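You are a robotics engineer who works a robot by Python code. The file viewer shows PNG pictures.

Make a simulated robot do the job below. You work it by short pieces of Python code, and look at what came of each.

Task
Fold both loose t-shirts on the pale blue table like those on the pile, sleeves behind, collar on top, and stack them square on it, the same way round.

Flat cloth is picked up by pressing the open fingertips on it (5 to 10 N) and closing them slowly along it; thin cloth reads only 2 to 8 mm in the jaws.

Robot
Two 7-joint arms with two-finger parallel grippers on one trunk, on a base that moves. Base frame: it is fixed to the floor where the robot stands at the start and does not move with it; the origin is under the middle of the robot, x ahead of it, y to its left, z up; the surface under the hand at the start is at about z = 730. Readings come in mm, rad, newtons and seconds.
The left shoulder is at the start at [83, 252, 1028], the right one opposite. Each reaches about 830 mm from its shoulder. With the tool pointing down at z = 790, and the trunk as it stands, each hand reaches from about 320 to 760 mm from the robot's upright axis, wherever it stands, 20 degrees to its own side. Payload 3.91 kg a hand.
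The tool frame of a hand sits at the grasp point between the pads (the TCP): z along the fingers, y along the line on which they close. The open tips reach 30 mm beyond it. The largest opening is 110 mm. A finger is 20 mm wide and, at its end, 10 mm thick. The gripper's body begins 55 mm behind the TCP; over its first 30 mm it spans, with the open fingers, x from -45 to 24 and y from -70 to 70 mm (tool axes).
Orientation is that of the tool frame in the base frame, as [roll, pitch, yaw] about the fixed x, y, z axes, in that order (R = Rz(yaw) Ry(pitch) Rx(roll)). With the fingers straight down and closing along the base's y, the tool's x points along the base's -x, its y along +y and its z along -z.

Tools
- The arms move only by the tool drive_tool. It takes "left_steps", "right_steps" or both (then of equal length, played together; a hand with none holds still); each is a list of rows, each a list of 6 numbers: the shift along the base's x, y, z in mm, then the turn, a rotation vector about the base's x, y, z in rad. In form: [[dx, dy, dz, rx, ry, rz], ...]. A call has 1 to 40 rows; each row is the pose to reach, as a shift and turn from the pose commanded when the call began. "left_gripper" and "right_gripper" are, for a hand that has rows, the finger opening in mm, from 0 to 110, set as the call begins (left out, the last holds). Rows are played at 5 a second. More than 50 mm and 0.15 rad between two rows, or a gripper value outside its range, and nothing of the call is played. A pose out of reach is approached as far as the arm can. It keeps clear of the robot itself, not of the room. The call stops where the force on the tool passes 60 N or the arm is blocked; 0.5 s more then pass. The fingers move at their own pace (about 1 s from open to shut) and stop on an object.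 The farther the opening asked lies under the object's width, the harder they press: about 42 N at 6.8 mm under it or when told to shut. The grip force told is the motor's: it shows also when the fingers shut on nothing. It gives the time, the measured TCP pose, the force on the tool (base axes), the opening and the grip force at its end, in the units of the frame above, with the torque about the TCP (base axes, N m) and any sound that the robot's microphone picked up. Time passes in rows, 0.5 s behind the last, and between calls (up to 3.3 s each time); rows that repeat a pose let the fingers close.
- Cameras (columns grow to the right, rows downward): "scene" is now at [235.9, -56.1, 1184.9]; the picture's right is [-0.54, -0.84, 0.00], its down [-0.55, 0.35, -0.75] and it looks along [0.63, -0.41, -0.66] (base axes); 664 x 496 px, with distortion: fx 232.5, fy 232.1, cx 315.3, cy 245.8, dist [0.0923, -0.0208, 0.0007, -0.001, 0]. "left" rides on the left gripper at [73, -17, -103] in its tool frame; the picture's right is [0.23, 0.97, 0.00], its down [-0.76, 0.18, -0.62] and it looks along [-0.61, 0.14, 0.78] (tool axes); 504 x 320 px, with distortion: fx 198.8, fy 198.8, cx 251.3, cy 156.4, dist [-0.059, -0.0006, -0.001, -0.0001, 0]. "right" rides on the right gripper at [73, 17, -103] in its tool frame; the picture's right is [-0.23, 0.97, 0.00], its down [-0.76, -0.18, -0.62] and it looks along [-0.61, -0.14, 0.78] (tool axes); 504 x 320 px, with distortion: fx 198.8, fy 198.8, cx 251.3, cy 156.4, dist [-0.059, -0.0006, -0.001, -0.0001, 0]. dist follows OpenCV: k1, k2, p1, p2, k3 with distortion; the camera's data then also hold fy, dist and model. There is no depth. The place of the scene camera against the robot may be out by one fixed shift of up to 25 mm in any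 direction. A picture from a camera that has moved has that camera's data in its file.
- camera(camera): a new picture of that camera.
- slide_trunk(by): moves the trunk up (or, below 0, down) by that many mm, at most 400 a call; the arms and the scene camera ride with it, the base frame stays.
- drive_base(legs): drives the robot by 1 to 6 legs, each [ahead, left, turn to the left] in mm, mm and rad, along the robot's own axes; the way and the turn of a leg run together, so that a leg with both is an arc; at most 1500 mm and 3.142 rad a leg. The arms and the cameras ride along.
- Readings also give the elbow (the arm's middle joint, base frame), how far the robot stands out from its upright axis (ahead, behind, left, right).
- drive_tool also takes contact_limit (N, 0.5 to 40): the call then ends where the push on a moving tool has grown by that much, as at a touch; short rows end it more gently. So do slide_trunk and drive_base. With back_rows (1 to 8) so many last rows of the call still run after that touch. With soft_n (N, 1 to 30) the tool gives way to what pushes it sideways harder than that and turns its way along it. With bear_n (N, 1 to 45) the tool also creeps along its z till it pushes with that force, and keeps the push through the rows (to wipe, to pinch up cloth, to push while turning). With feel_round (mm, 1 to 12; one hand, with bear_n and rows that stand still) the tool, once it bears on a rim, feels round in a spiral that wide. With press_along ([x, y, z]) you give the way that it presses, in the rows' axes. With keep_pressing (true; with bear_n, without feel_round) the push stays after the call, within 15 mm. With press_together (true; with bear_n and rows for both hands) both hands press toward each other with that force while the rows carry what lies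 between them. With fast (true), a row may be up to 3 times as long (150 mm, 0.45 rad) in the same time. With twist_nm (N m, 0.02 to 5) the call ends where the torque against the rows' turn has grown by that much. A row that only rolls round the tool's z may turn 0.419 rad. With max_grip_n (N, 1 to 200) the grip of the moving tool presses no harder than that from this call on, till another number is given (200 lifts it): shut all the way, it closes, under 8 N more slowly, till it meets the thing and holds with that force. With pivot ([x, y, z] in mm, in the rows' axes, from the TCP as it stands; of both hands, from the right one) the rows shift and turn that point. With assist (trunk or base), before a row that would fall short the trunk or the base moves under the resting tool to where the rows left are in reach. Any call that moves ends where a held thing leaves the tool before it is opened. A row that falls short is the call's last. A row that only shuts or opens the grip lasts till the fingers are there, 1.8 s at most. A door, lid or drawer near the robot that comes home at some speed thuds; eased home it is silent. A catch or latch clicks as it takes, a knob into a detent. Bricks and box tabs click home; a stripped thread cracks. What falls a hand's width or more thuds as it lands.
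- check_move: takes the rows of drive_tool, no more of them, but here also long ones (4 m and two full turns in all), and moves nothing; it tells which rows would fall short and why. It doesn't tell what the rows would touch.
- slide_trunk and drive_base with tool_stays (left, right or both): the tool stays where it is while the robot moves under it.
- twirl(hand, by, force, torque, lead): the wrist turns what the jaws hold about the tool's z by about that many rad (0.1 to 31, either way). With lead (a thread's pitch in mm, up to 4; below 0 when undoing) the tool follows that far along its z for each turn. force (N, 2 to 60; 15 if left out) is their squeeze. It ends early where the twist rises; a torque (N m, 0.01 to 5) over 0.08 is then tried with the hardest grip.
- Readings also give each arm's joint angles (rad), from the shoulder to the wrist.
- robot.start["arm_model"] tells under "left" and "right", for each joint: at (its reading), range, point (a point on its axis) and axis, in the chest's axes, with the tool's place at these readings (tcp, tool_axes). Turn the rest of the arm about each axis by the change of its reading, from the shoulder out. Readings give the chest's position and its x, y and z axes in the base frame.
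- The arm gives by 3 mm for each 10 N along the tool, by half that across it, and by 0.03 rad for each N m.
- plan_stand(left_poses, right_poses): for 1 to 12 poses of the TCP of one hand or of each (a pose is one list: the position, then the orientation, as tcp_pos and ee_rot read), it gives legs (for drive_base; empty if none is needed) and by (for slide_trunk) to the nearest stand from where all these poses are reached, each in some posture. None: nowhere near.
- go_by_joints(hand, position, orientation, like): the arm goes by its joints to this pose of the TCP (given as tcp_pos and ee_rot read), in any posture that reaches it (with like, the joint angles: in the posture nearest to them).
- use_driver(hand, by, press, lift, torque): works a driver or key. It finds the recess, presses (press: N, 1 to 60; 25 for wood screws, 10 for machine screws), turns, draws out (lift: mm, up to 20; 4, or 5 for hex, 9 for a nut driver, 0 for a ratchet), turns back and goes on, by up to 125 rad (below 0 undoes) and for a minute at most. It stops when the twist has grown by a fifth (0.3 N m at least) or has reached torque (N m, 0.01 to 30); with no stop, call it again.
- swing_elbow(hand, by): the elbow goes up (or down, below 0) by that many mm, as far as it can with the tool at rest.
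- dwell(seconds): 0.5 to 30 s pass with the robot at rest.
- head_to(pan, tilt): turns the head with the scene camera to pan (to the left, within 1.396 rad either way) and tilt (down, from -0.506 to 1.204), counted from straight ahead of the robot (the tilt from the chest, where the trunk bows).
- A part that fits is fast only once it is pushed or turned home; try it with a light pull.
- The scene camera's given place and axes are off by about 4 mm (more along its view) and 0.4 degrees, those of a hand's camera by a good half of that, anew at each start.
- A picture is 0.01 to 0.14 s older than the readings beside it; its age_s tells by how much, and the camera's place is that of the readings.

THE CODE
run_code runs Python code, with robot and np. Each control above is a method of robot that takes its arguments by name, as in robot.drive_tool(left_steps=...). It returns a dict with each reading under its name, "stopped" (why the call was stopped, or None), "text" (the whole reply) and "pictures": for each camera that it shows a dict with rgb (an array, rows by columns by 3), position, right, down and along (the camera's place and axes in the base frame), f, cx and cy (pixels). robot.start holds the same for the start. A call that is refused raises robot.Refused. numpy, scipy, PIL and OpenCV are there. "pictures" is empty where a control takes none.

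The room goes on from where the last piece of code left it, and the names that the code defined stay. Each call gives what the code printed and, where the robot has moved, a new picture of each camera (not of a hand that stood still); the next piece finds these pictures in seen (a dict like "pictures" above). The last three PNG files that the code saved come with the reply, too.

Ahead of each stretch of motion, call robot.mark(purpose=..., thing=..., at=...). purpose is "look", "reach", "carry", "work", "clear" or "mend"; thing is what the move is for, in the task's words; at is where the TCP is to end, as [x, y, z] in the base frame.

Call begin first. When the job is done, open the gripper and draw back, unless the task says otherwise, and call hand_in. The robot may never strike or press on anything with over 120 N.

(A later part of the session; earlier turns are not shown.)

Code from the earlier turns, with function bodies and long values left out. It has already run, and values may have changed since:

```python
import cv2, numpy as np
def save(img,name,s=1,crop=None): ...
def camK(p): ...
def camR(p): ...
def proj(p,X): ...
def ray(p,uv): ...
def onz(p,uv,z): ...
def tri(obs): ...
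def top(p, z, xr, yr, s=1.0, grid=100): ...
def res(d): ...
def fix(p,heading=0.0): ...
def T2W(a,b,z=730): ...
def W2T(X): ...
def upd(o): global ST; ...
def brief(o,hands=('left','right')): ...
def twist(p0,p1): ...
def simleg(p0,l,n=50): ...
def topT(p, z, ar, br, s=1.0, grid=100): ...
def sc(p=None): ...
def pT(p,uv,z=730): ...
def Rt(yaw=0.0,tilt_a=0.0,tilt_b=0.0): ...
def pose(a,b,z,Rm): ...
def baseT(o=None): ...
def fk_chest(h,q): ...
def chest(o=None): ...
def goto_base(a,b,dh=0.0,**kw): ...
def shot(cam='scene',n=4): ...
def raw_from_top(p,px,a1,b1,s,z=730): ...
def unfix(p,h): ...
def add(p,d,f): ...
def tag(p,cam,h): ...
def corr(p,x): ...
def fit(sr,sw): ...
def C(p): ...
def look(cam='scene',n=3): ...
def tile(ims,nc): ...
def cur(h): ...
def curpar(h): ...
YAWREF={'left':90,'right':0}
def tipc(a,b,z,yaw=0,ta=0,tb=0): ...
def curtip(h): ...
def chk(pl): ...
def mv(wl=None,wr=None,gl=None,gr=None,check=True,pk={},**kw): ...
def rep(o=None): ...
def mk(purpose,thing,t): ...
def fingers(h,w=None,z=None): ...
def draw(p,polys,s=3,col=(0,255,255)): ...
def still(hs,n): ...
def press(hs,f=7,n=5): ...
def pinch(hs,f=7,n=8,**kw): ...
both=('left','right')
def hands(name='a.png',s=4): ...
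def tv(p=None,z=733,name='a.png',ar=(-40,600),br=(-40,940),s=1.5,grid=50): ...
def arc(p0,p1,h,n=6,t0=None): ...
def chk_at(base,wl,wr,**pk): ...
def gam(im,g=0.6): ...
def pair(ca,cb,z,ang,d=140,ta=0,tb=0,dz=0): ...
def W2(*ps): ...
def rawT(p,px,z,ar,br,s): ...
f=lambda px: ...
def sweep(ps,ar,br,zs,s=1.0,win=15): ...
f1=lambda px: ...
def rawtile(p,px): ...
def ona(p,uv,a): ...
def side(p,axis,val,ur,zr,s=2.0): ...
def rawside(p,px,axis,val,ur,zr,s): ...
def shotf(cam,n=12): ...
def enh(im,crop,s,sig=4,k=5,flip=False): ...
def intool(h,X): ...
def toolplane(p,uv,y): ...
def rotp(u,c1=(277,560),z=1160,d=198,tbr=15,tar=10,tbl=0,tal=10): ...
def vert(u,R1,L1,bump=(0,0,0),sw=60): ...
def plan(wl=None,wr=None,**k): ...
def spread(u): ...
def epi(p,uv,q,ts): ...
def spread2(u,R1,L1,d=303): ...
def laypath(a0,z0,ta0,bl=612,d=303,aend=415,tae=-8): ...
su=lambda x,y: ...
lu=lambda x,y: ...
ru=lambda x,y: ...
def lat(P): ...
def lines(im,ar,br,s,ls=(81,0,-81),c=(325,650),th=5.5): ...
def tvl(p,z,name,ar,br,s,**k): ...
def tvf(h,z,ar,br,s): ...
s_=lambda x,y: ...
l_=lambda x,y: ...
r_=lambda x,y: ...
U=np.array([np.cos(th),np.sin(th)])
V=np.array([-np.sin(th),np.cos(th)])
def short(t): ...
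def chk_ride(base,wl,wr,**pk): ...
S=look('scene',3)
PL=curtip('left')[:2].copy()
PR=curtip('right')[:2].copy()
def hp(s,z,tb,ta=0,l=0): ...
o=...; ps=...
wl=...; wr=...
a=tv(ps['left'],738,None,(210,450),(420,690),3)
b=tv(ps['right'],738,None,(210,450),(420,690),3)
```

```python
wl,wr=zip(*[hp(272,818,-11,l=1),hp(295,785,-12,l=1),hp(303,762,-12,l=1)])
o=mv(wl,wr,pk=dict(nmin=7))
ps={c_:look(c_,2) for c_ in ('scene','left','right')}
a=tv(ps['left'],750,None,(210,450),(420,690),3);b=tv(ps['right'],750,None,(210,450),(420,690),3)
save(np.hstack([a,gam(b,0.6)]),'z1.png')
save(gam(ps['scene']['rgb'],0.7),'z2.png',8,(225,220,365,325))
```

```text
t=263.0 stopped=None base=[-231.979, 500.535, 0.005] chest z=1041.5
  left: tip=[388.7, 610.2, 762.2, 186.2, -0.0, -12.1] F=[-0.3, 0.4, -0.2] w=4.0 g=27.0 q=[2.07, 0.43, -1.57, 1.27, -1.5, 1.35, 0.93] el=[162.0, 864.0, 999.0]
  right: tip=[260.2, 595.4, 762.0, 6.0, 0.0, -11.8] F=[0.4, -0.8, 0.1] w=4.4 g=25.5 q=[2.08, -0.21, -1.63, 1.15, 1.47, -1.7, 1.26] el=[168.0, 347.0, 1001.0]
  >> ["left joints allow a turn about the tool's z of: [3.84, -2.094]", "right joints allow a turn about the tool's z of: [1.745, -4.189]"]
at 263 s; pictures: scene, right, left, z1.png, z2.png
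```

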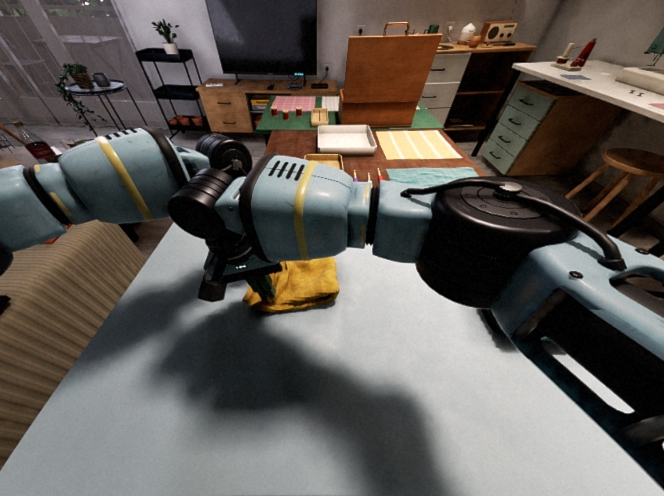

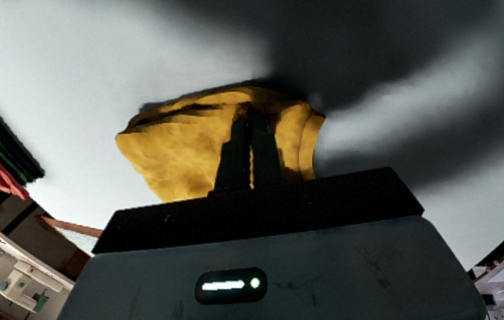

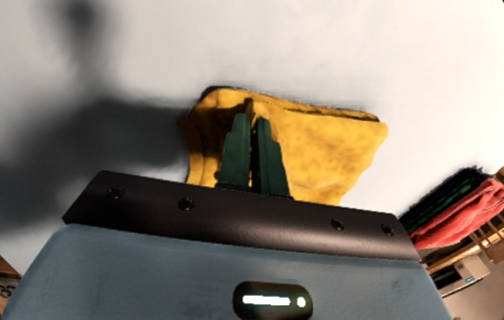

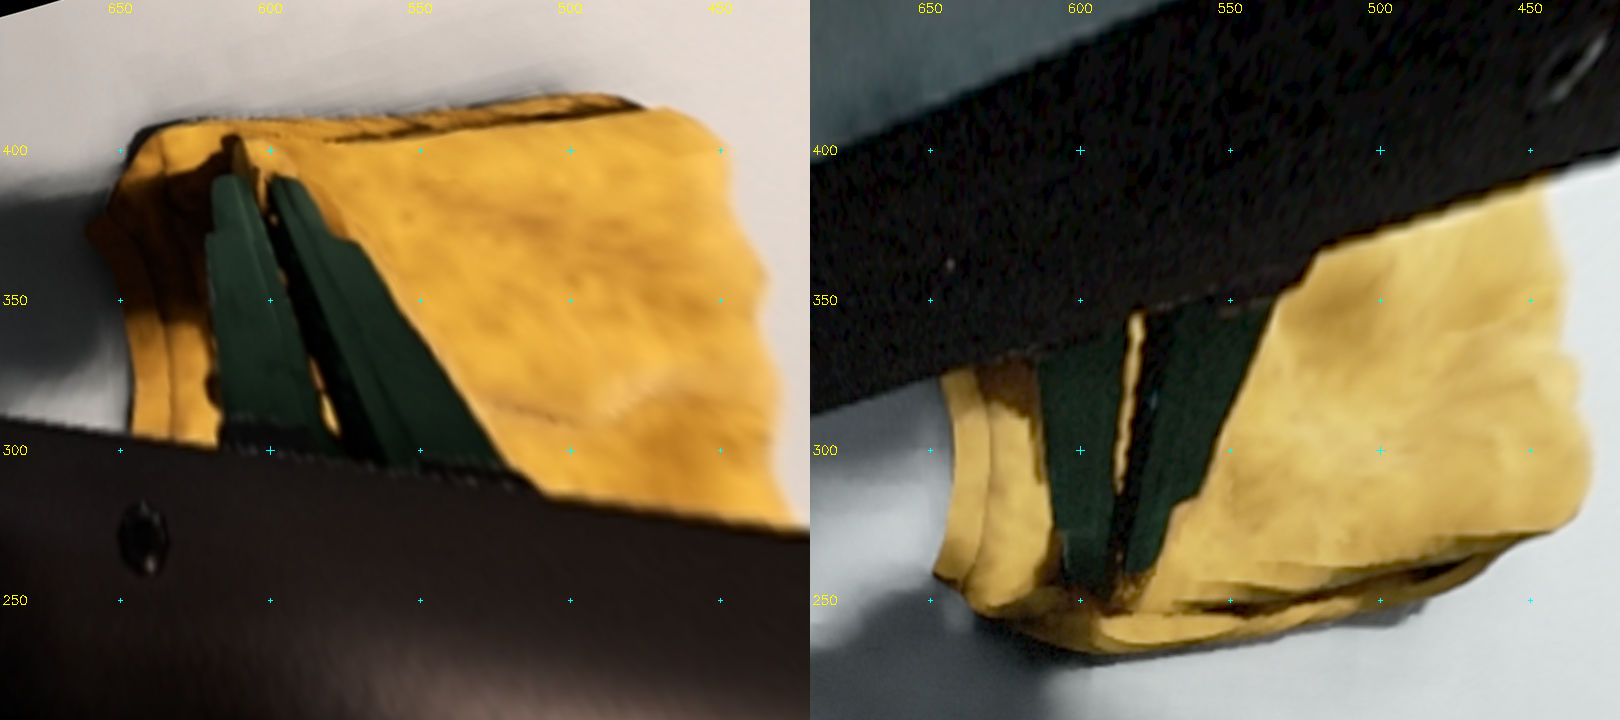

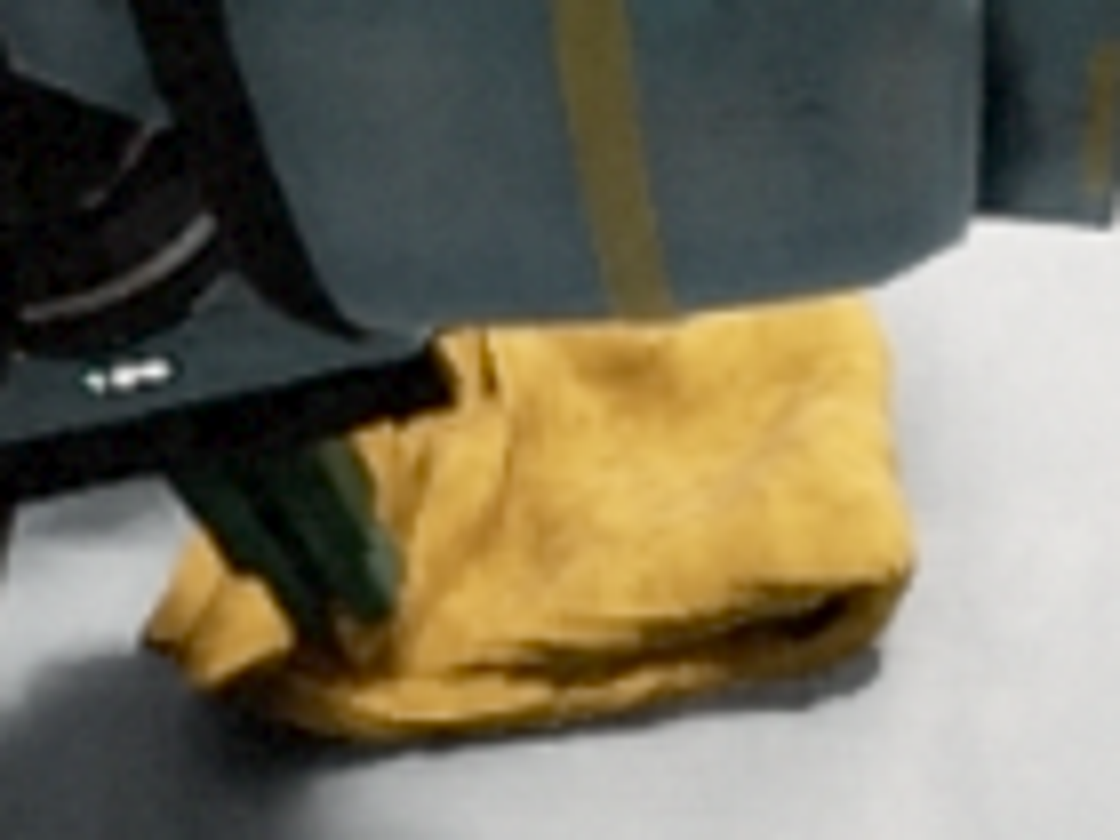

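```python
wl,wr=zip(*[hp(310,761,-12,l=0)])
o=mv(wl,wr,pk=dict(nmin=2))
wl,wr=zip(*[hp(313,762,-12,l=0),hp(326,761,-11,l=0)])
wl=list(wl)+[[388,634,772,186,0,-8],[392,630,792,186,0,-5]];wr=list(wr)+[[256,620,772,6,0,-8],[251,618,792,6,0,-5]]
pl=plan(wl,wr,step=12);t=chk(pl);print(t)
if 'every row' in t:
    mk('clear','yellow t-shirt: let go of the hem',wl[-1])
    o=upd(robot.drive_tool(**pl,left_gripper=22,right_gripper=22));rep(o)
ps={c_:look(c_,3) for c_ in ('scene','left','right')}
save(np.hstack([tvf('left',745,(300,430),(560,690),5.5),gam(tvf('right',750,(215,345),(550,680),5.5),0.6)]),'z1.png')
save(gam(ps['scene']['rgb'],0.7),'z2.png',8,(225,220,365,325))
```

```text
t=263.9 stopped=None base=[-231.979, 500.535, 0.005] chest z=1041.5
  left: tip=[386.0, 615.7, 760.8, 186.2, -0.0, -12.1] F=[-0.5, 0.4, -0.2] w=4.0 g=26.2 q=[2.06, 0.45, -1.57, 1.29, -1.5, 1.35, 0.93] el=[159.0, 870.0, 999.0]
  right: tip=[259.3, 601.3, 761.4, 5.9, 0.1, -12.2] F=[0.3, -0.6, -0.2] w=4.4 g=25.2 q=[2.08, -0.23, -1.63, 1.12, 1.47, -1.7, 1.25] el=[165.0, 354.0, 1001.0]
  >> ["left joints allow a turn about the tool's z of: [3.84, -2.094]", "right joints allow a turn about the tool's z of: [1.745, -4.189]"]
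every row is in reach
t=265.4 stopped=None base=[-231.979, 500.535, 0.005] chest z=1041.1
  left: tip=[391.8, 630.4, 792.2, 185.6, 0.2, -4.7] F=[-0.6, 0.1, -0.3] w=21.8 g=0.1 q=[2.15, 0.41, -1.6, 1.26, -1.52, 1.47, 0.94] el=[165.0, 859.0, 1023.0]
  right: tip=[250.8, 617.6, 791.5, 6.1, 0.1, -5.1] F=[0.2, -0.4, -0.2] w=22.4 g=0.0 q=[2.11, -0.18, -1.56, 1.22, 1.5, -1.66, 1.3] el=[171.0, 338.0, 1013.0]
  >> ["left joints allow a turn about the tool's z of: [3.84, -2.094]", "right joints allow a turn about the tool's z of: [1.745, -4.189]"]
at 265 s; pictures: scene, right, left, z1.png, z2.png
```

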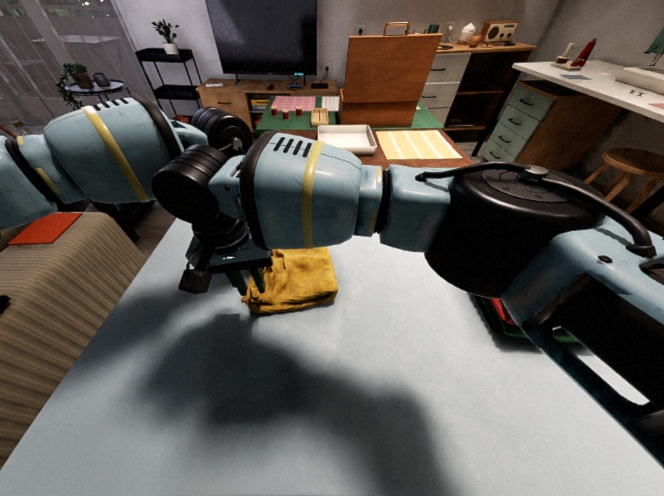

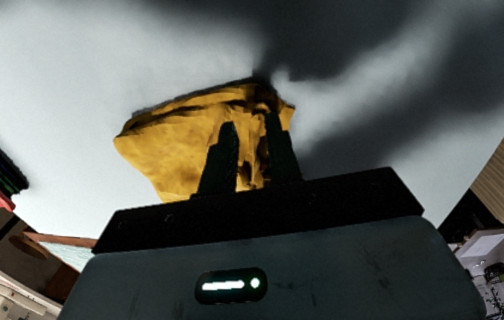

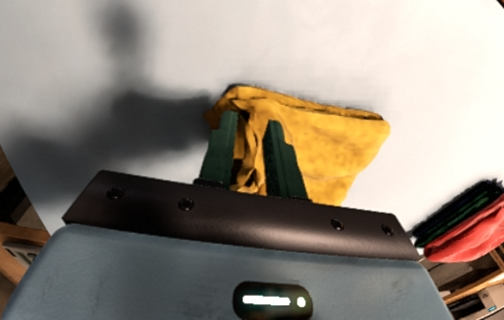

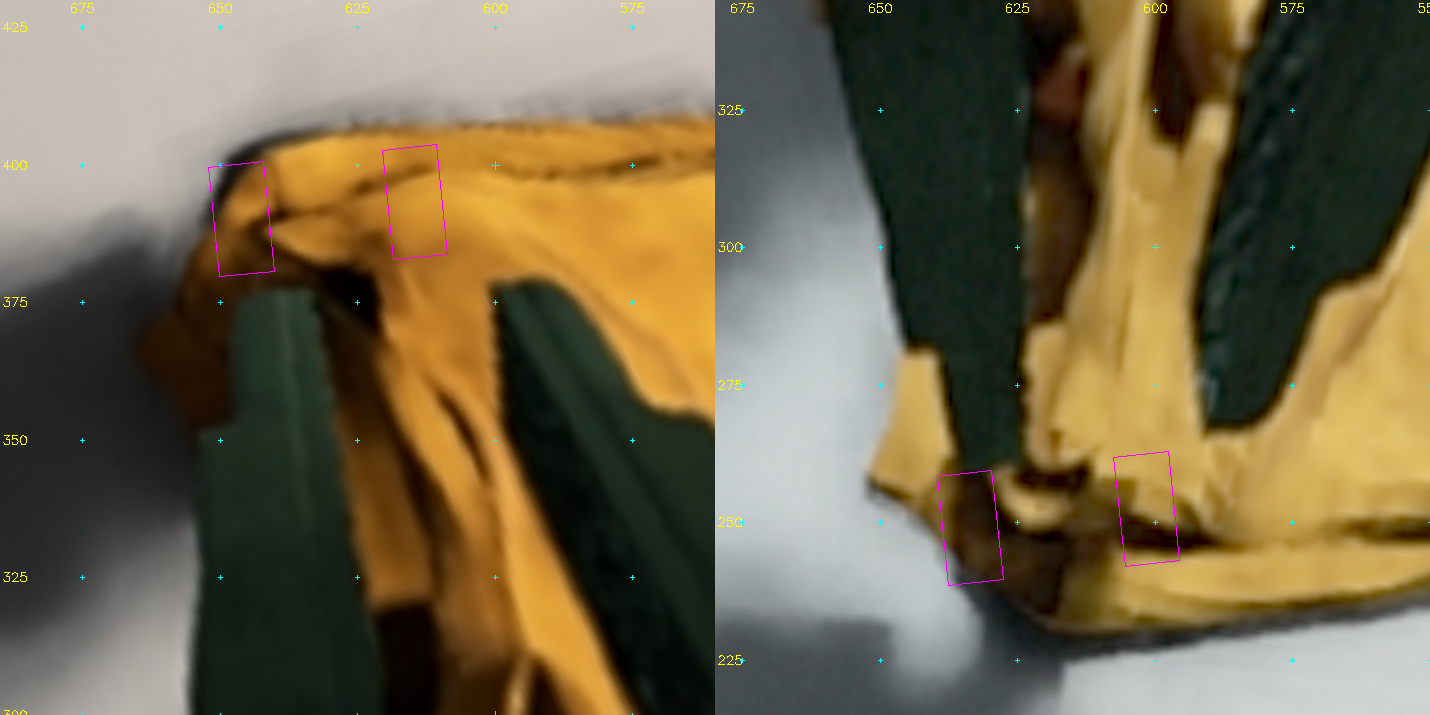

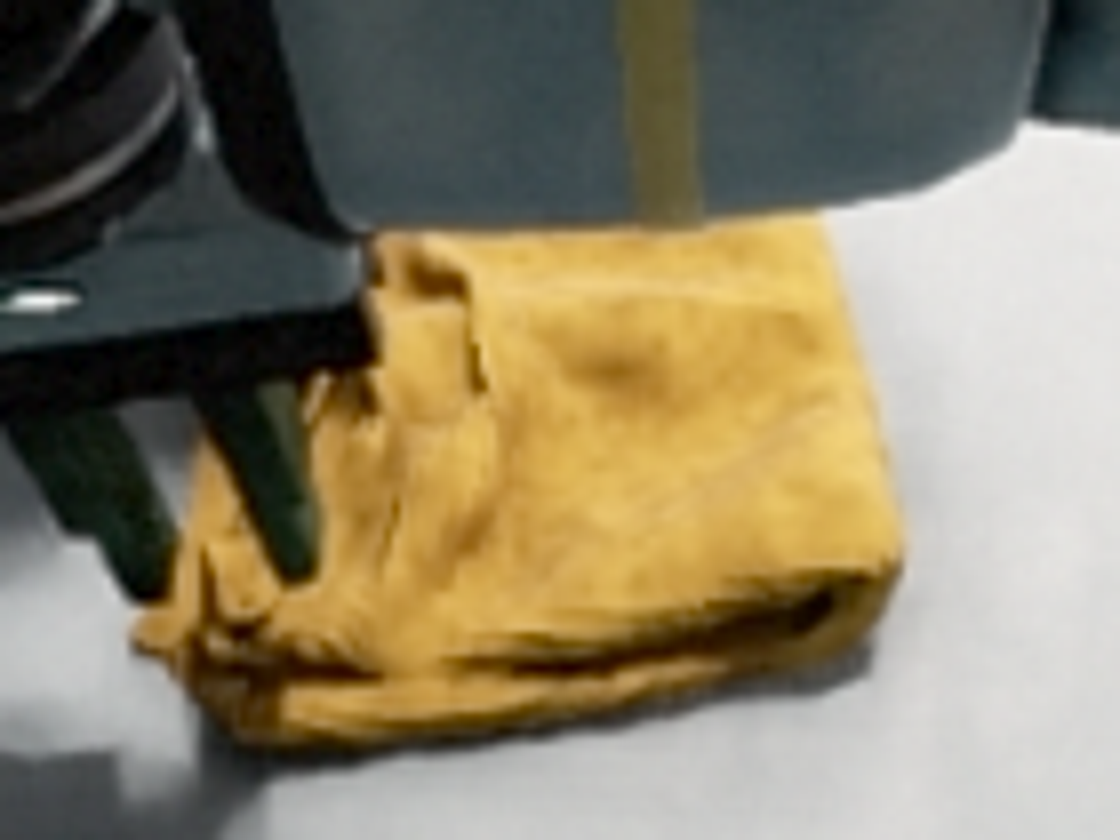

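```python
ps={c_:look(c_,6) for c_ in ('scene','left','right')}
save(gam(ps['left']['rgb'],0.8),'z1.png',8,(190,70,340,210))
save(gam(ps['right']['rgb'],0.55),'z2.png',8,(170,60,320,200))
```

```text
at 265 s; pictures: z1.png, z2.png
```

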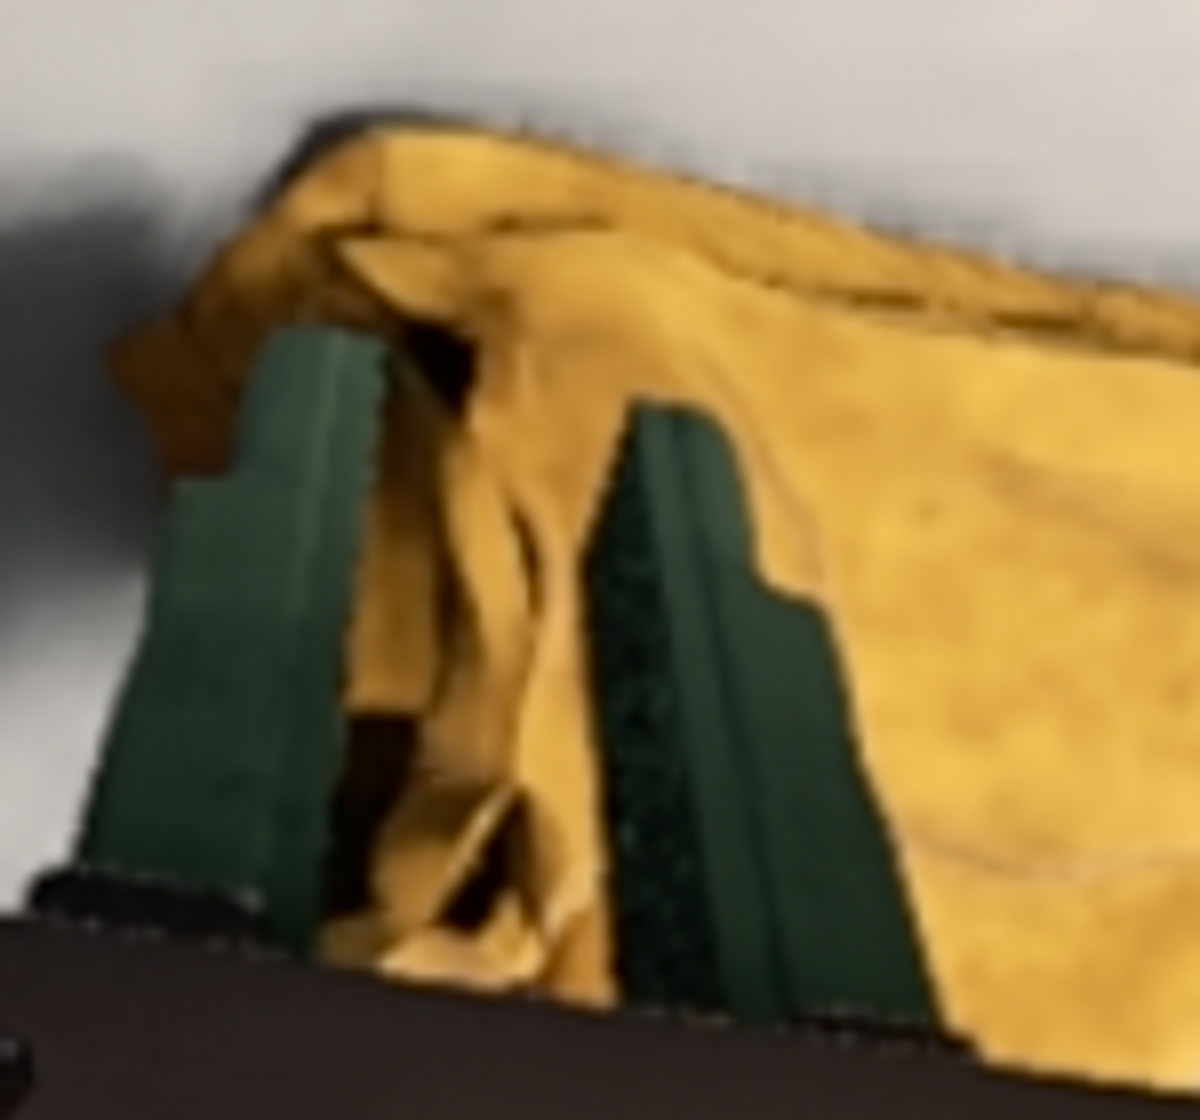

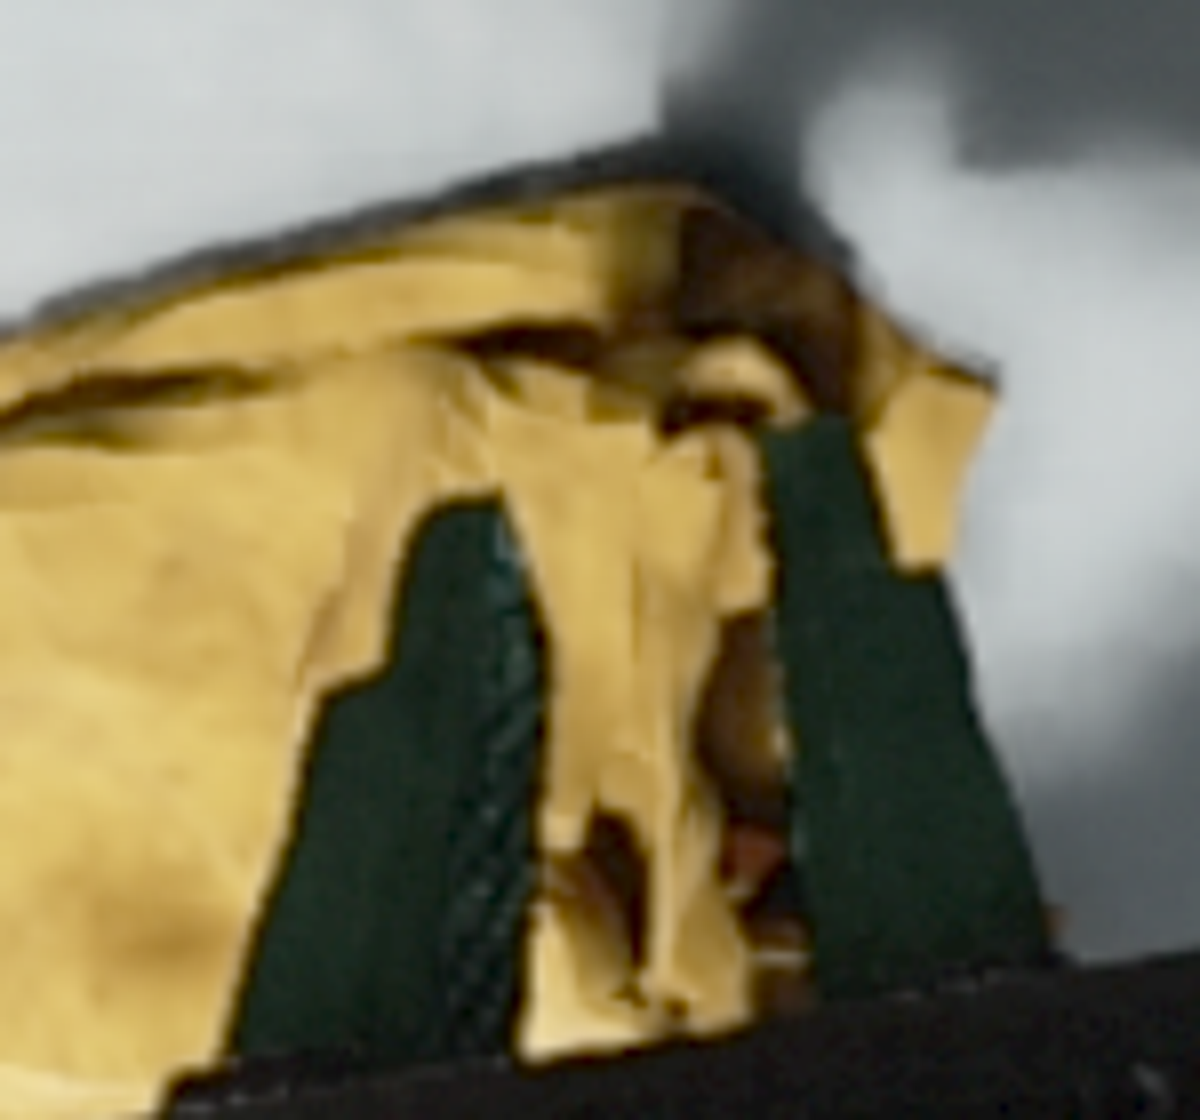

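```python
wl=[[389,631,775,186,0,-6],[389,631.5,752,186,0,-6]];wr=[[252,617.5,775,6,0,-6],[252,617.5,752,6,0,-6]]
mk('reach','folded yellow t-shirt: shoulder corners',[389,631,738,186,0,-6])
pl=plan(wl,wr,step=12);t=chk(pl);print(t)
for k in pl: pl[k]=[[0]*6]+pl[k]
o=upd(robot.drive_tool(**pl,left_gripper=51,right_gripper=51));rep(o)
ps={c_:look(c_,3) for c_ in ('left','right')}
save(np.hstack([tvf('left',738,(320,450),(570,700),5.5),gam(tvf('right',738,(205,335),(555,685),5.5),0.6)]),'z1.png')
```

```text
every row is in reach
t=267.3 stopped=None base=[-231.979, 500.535, 0.005] chest z=1041.4
  left: tip=[389.2, 631.0, 751.7, 186.2, -0.3, -5.9] F=[-0.2, 0.3, -0.3] w=50.8 g=0.1 q=[2.08, 0.42, -1.61, 1.25, -1.55, 1.4, 0.93] el=[163.0, 861.0, 1001.0]
  right: tip=[251.8, 617.4, 751.6, 6.1, -0.0, -5.6] F=[0.3, -0.2, 0.2] w=51.6 g=0.1 q=[2.06, -0.19, -1.63, 1.19, 1.47, -1.6, 1.29] el=[169.0, 342.0, 995.0]
  >> ["left joints allow a turn about the tool's z of: [3.84, -2.094]", "right joints allow a turn about the tool's z of: [1.745, -4.189]"]
at 268 s; pictures: scene, right, left, z1.png
```

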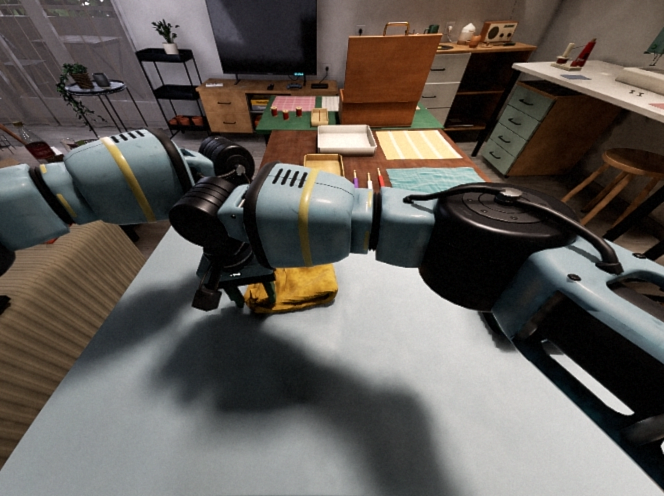

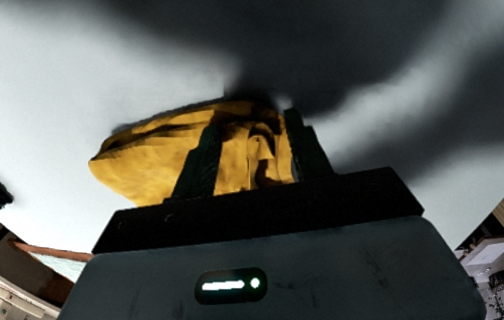

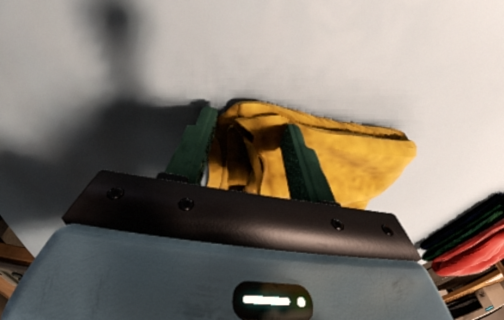

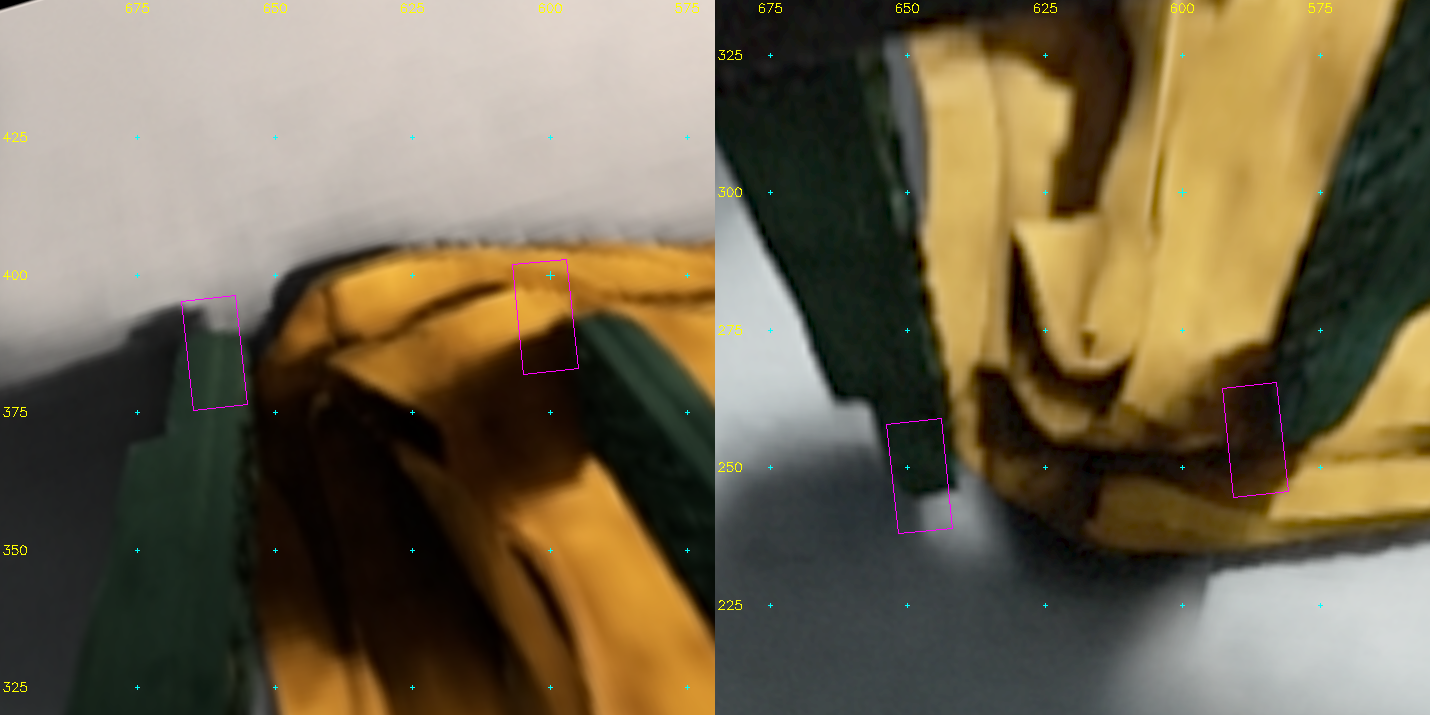

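```python
o=mv([[389.5,632,741,186,0,-6]],[[251,618.5,742,6,0,-6]],pk=dict(step=6))
o=press(both,8,5)
o=pinch(both,8,8,max_grip_n=35)
ps={c_:look(c_,3) for c_ in ('scene','left','right')}
save(np.hstack([gam(draw(ps['left'],[],5)[250:1000,750:1750],0.8),gam(draw(ps['right'],[],5)[250:1000,750:1750],0.55)]),'z1.png',0.95)
save(gam(ps['scene']['rgb'],0.7),'z2.png',8,(215,220,355,325))
```

```text
t=268.4 stopped=None base=[-231.979, 500.535, 0.005] chest z=1041.4
  left: tip=[389.2, 632.4, 741.5, 186.1, 0.2, -5.9] F=[-0.4, 0.5, 0.2] w=50.8 g=0.0 q=[2.06, 0.42, -1.61, 1.26, -1.57, 1.38, 0.94] el=[162.0, 861.0, 996.0]
  right: tip=[250.7, 618.5, 743.0, 6.1, 0.1, -6.0] F=[-0.2, -0.5, 1.3] w=51.6 g=0.1 q=[2.05, -0.2, -1.64, 1.18, 1.46, -1.59, 1.29] el=[167.0, 346.0, 990.0]
  >> ["left joints allow a turn about the tool's z of: [3.84, -2.094]", "right joints allow a turn about the tool's z of: [1.745, -4.189]"]
t=269.7 stopped=None base=[-231.979, 500.535, 0.005] chest z=1041.6
  left: tip=[389.6, 631.0, 736.1, 186.1, 0.3, -6.3] F=[1.1, 0.3, 8.7] w=50.8 g=0.0 q=[2.05, 0.42, -1.61, 1.25, -1.57, 1.37, 0.93] el=[162.0, 861.0, 993.0]
  right: tip=[250.7, 618.2, 738.1, 5.6, -0.3, -6.3] F=[-0.6, -1.1, 5.2] w=50.8 g=0.9 q=[2.04, -0.21, -1.64, 1.16, 1.46, -1.59, 1.29] el=[166.0, 348.0, 987.0]
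  >> ['left_mean force: [0.08, 0.05, 4.32]', 'right_mean force: [-0.29, -0.32, 2.9]', "left joints allow a turn about the tool's z of: [3.84, -2.094]", "right joints allow a turn about the tool's z of: [1.745, -4.189]"]
t=272.8 stopped=None base=[-231.979, 500.535, 0.005] chest z=1041.6
  left: tip=[390.2, 630.2, 738.1, 185.9, 0.5, -6.8] F=[-1.7, 0.5, 8.0] w=7.6 g=34.0 q=[2.05, 0.42, -1.61, 1.25, -1.57, 1.37, 0.92] el=[162.0, 862.0, 993.0]
  right: tip=[251.8, 617.6, 740.9, 5.5, 0.1, -6.2] F=[-1.6, 0.6, 8.3] w=6.6 g=32.5 q=[2.04, -0.21, -1.64, 1.17, 1.45, -1.59, 1.29] el=[167.0, 346.0, 988.0]
  >> ['left_mean force: [-1.51, 0.44, 8.12]', 'right_mean force: [-1.47, 0.4, 8.67]', "left joints allow a turn about the tool's z of: [3.84, -2.094]", "right joints allow a turn about the tool's z of: [1.745, -4.189]"]
at 273 s; pictures: scene, right, left, z1.png, z2.png
```

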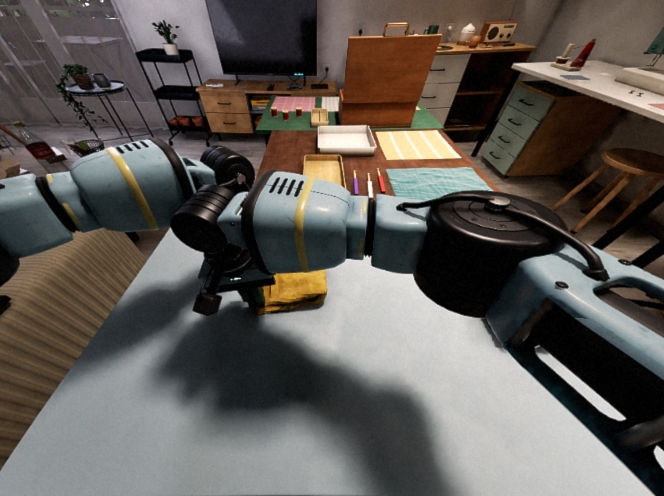

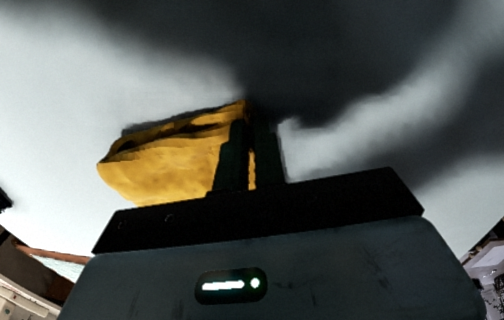

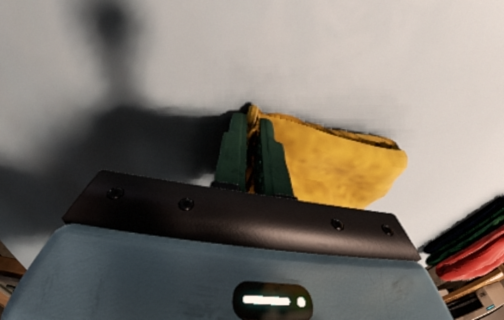

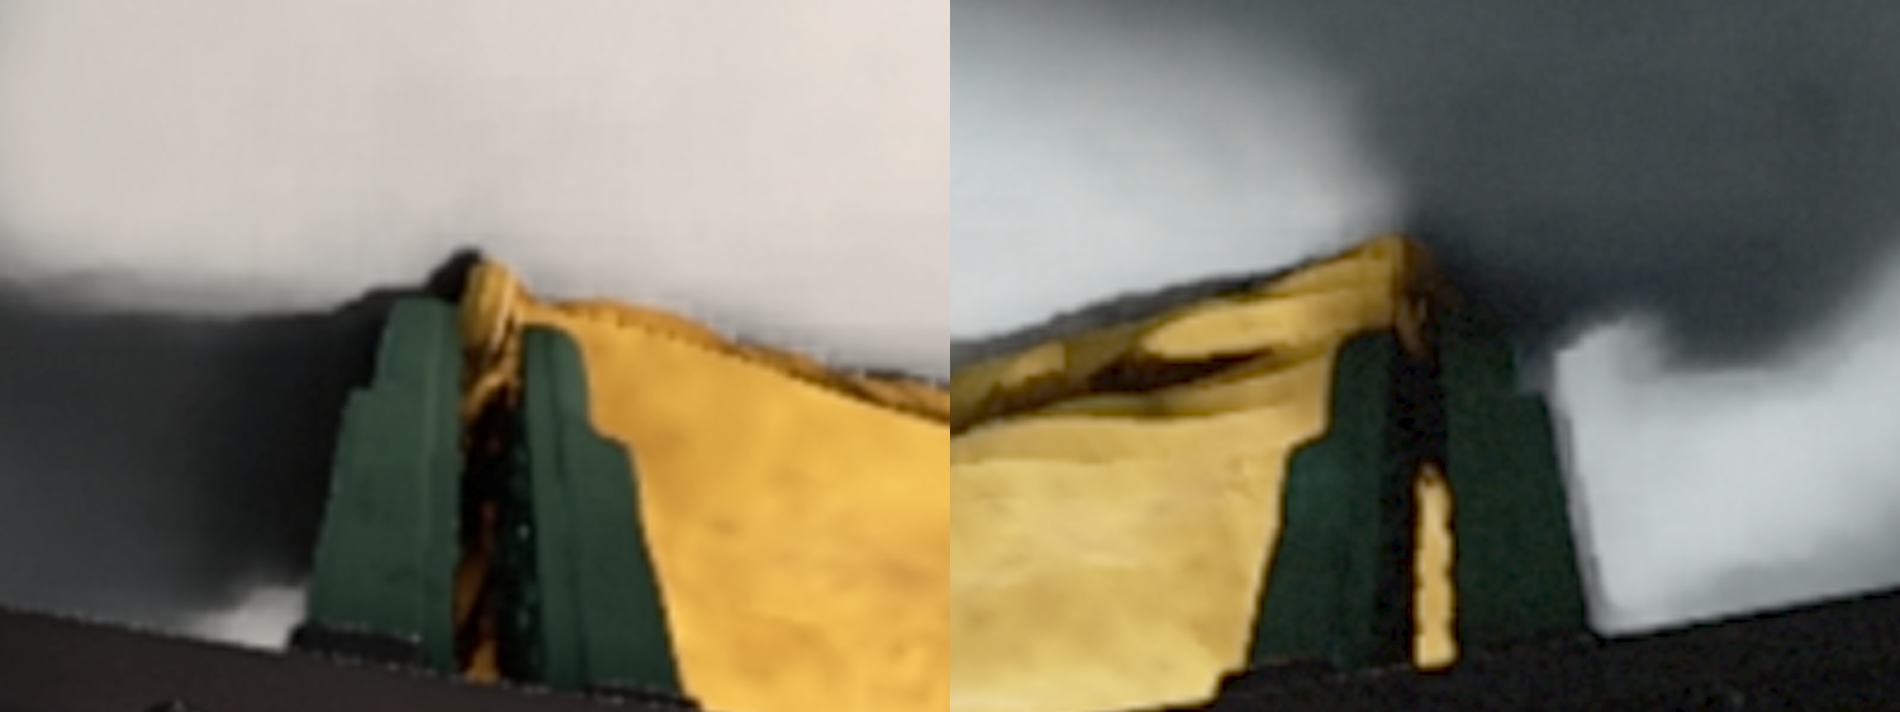

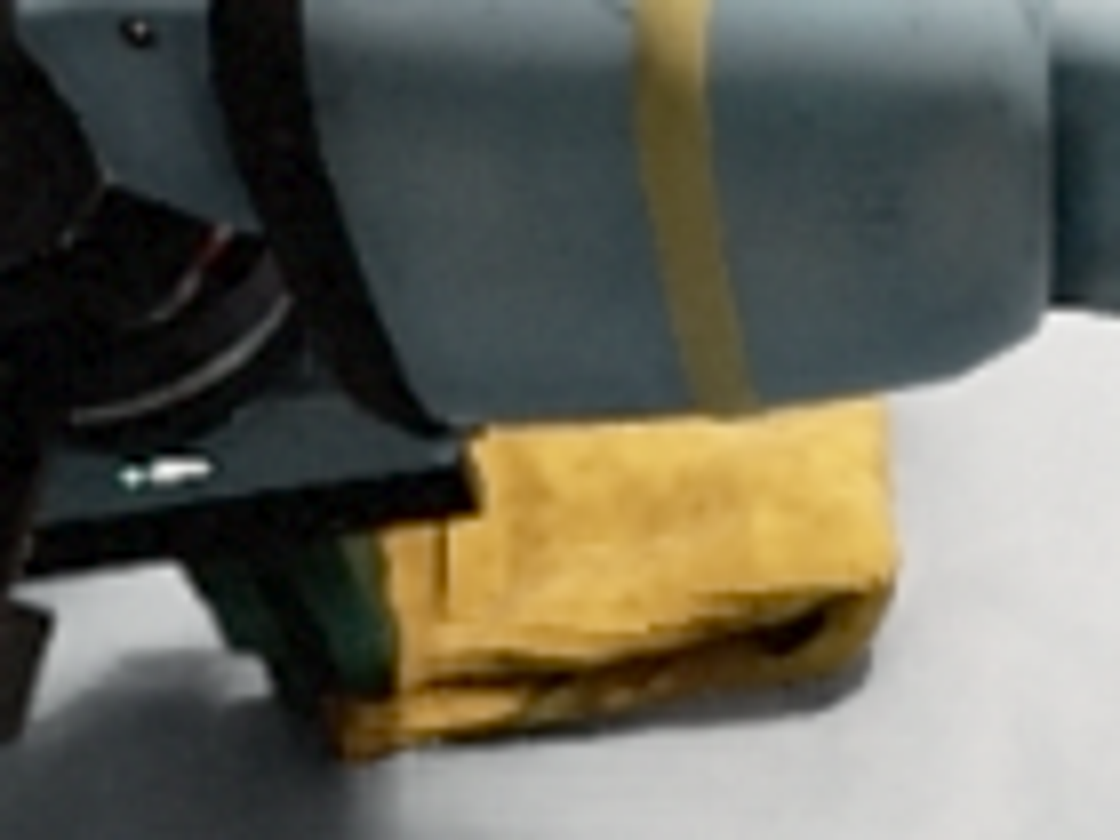

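```python
L0=curtip('left');R0=curtip('right');d=float(np.linalg.norm(L0[:2]-R0[:2]));c0=(L0[:2]+R0[:2])/2
ang0=np.degrees(np.arctan2(L0[1]-R0[1],L0[0]-R0[0]));print(d,c0,ang0)
YAWREF.update(left=220,right=45)
P=[pair(c0[0]+1.5,c0[1]-12,775,ang0,d,0,-5),pair(c0[0]+5,c0[1]-50,835,ang0,d,0,-3),pair(c0[0]+8,c0[1]-95,890,ang0+2,d,0,0),
   pair(305,508,945,30,d,0,0),pair(260,502,980,62,d,0,0),pair(215,500,990,87,d,0,0)]
wl,wr=zip(*P)
pl=plan(wl,wr,step=32,rstep=0.11);print(len(pl['left_steps']),chk(pl))
```

```text
138.93334901958042 [320.98872844 623.86540865] 5.198544615217212
20 every row is in reach
at 273 s; pictures: scene
```

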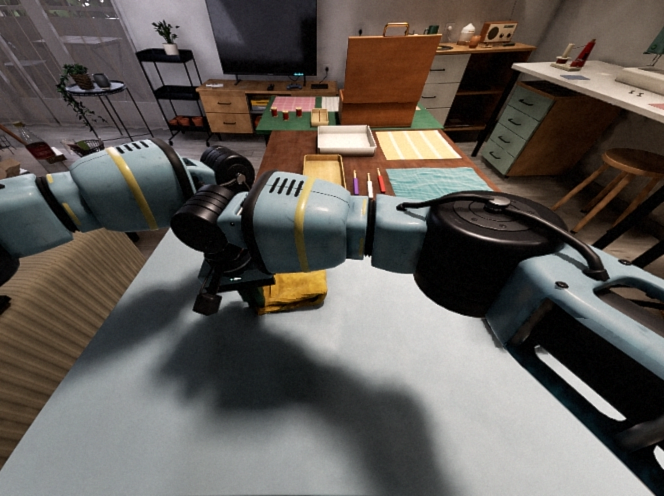

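```python
mk('carry','folded yellow t-shirt to the pile',[330,167,820,267,-25,0])
o=mv(wl,wr,pk=dict(step=32,rstep=0.11))
YAWREF.update(left=267,right=87)
ps={c_:look(c_,4) for c_ in ('scene','left','right')}
save(side(ps['scene'],'a',212,(370,630),(790,1060),4),'z1.png')
save(np.hstack([gam(draw(ps['left'],[],4)[0:800,500:1500],0.7),gam(draw(ps['right'],[],4)[0:800,500:1500],0.7)]),'z2.png',0.9)
```

```text
t=277.2 stopped=None base=[-231.979, 500.535, 0.005] chest z=1041.0
  left: tip=[217.9, 570.0, 984.4, 266.8, -0.6, -0.3] F=[-0.8, 0.2, -0.4] w=7.0 g=32.8 q=[2.54, 0.43, -1.49, 1.78, -1.17, 1.72, 2.91] el=[140.0, 864.0, 1148.0]
  right: tip=[210.5, 430.9, 986.6, 87.3, -0.2, -0.2] F=[0.1, -0.5, -0.1] w=6.0 g=38.9 q=[2.47, 0.42, -1.39, 1.82, 1.93, -1.79, -0.06] el=[151.0, 139.0, 1130.0]
  >> ["left joints allow a turn about the tool's z of: [5.934, -0.175]", "right joints allow a turn about the tool's z of: [3.316, -2.967]"]
at 278 s; pictures: scene, right, left, z1.png, z2.png
```

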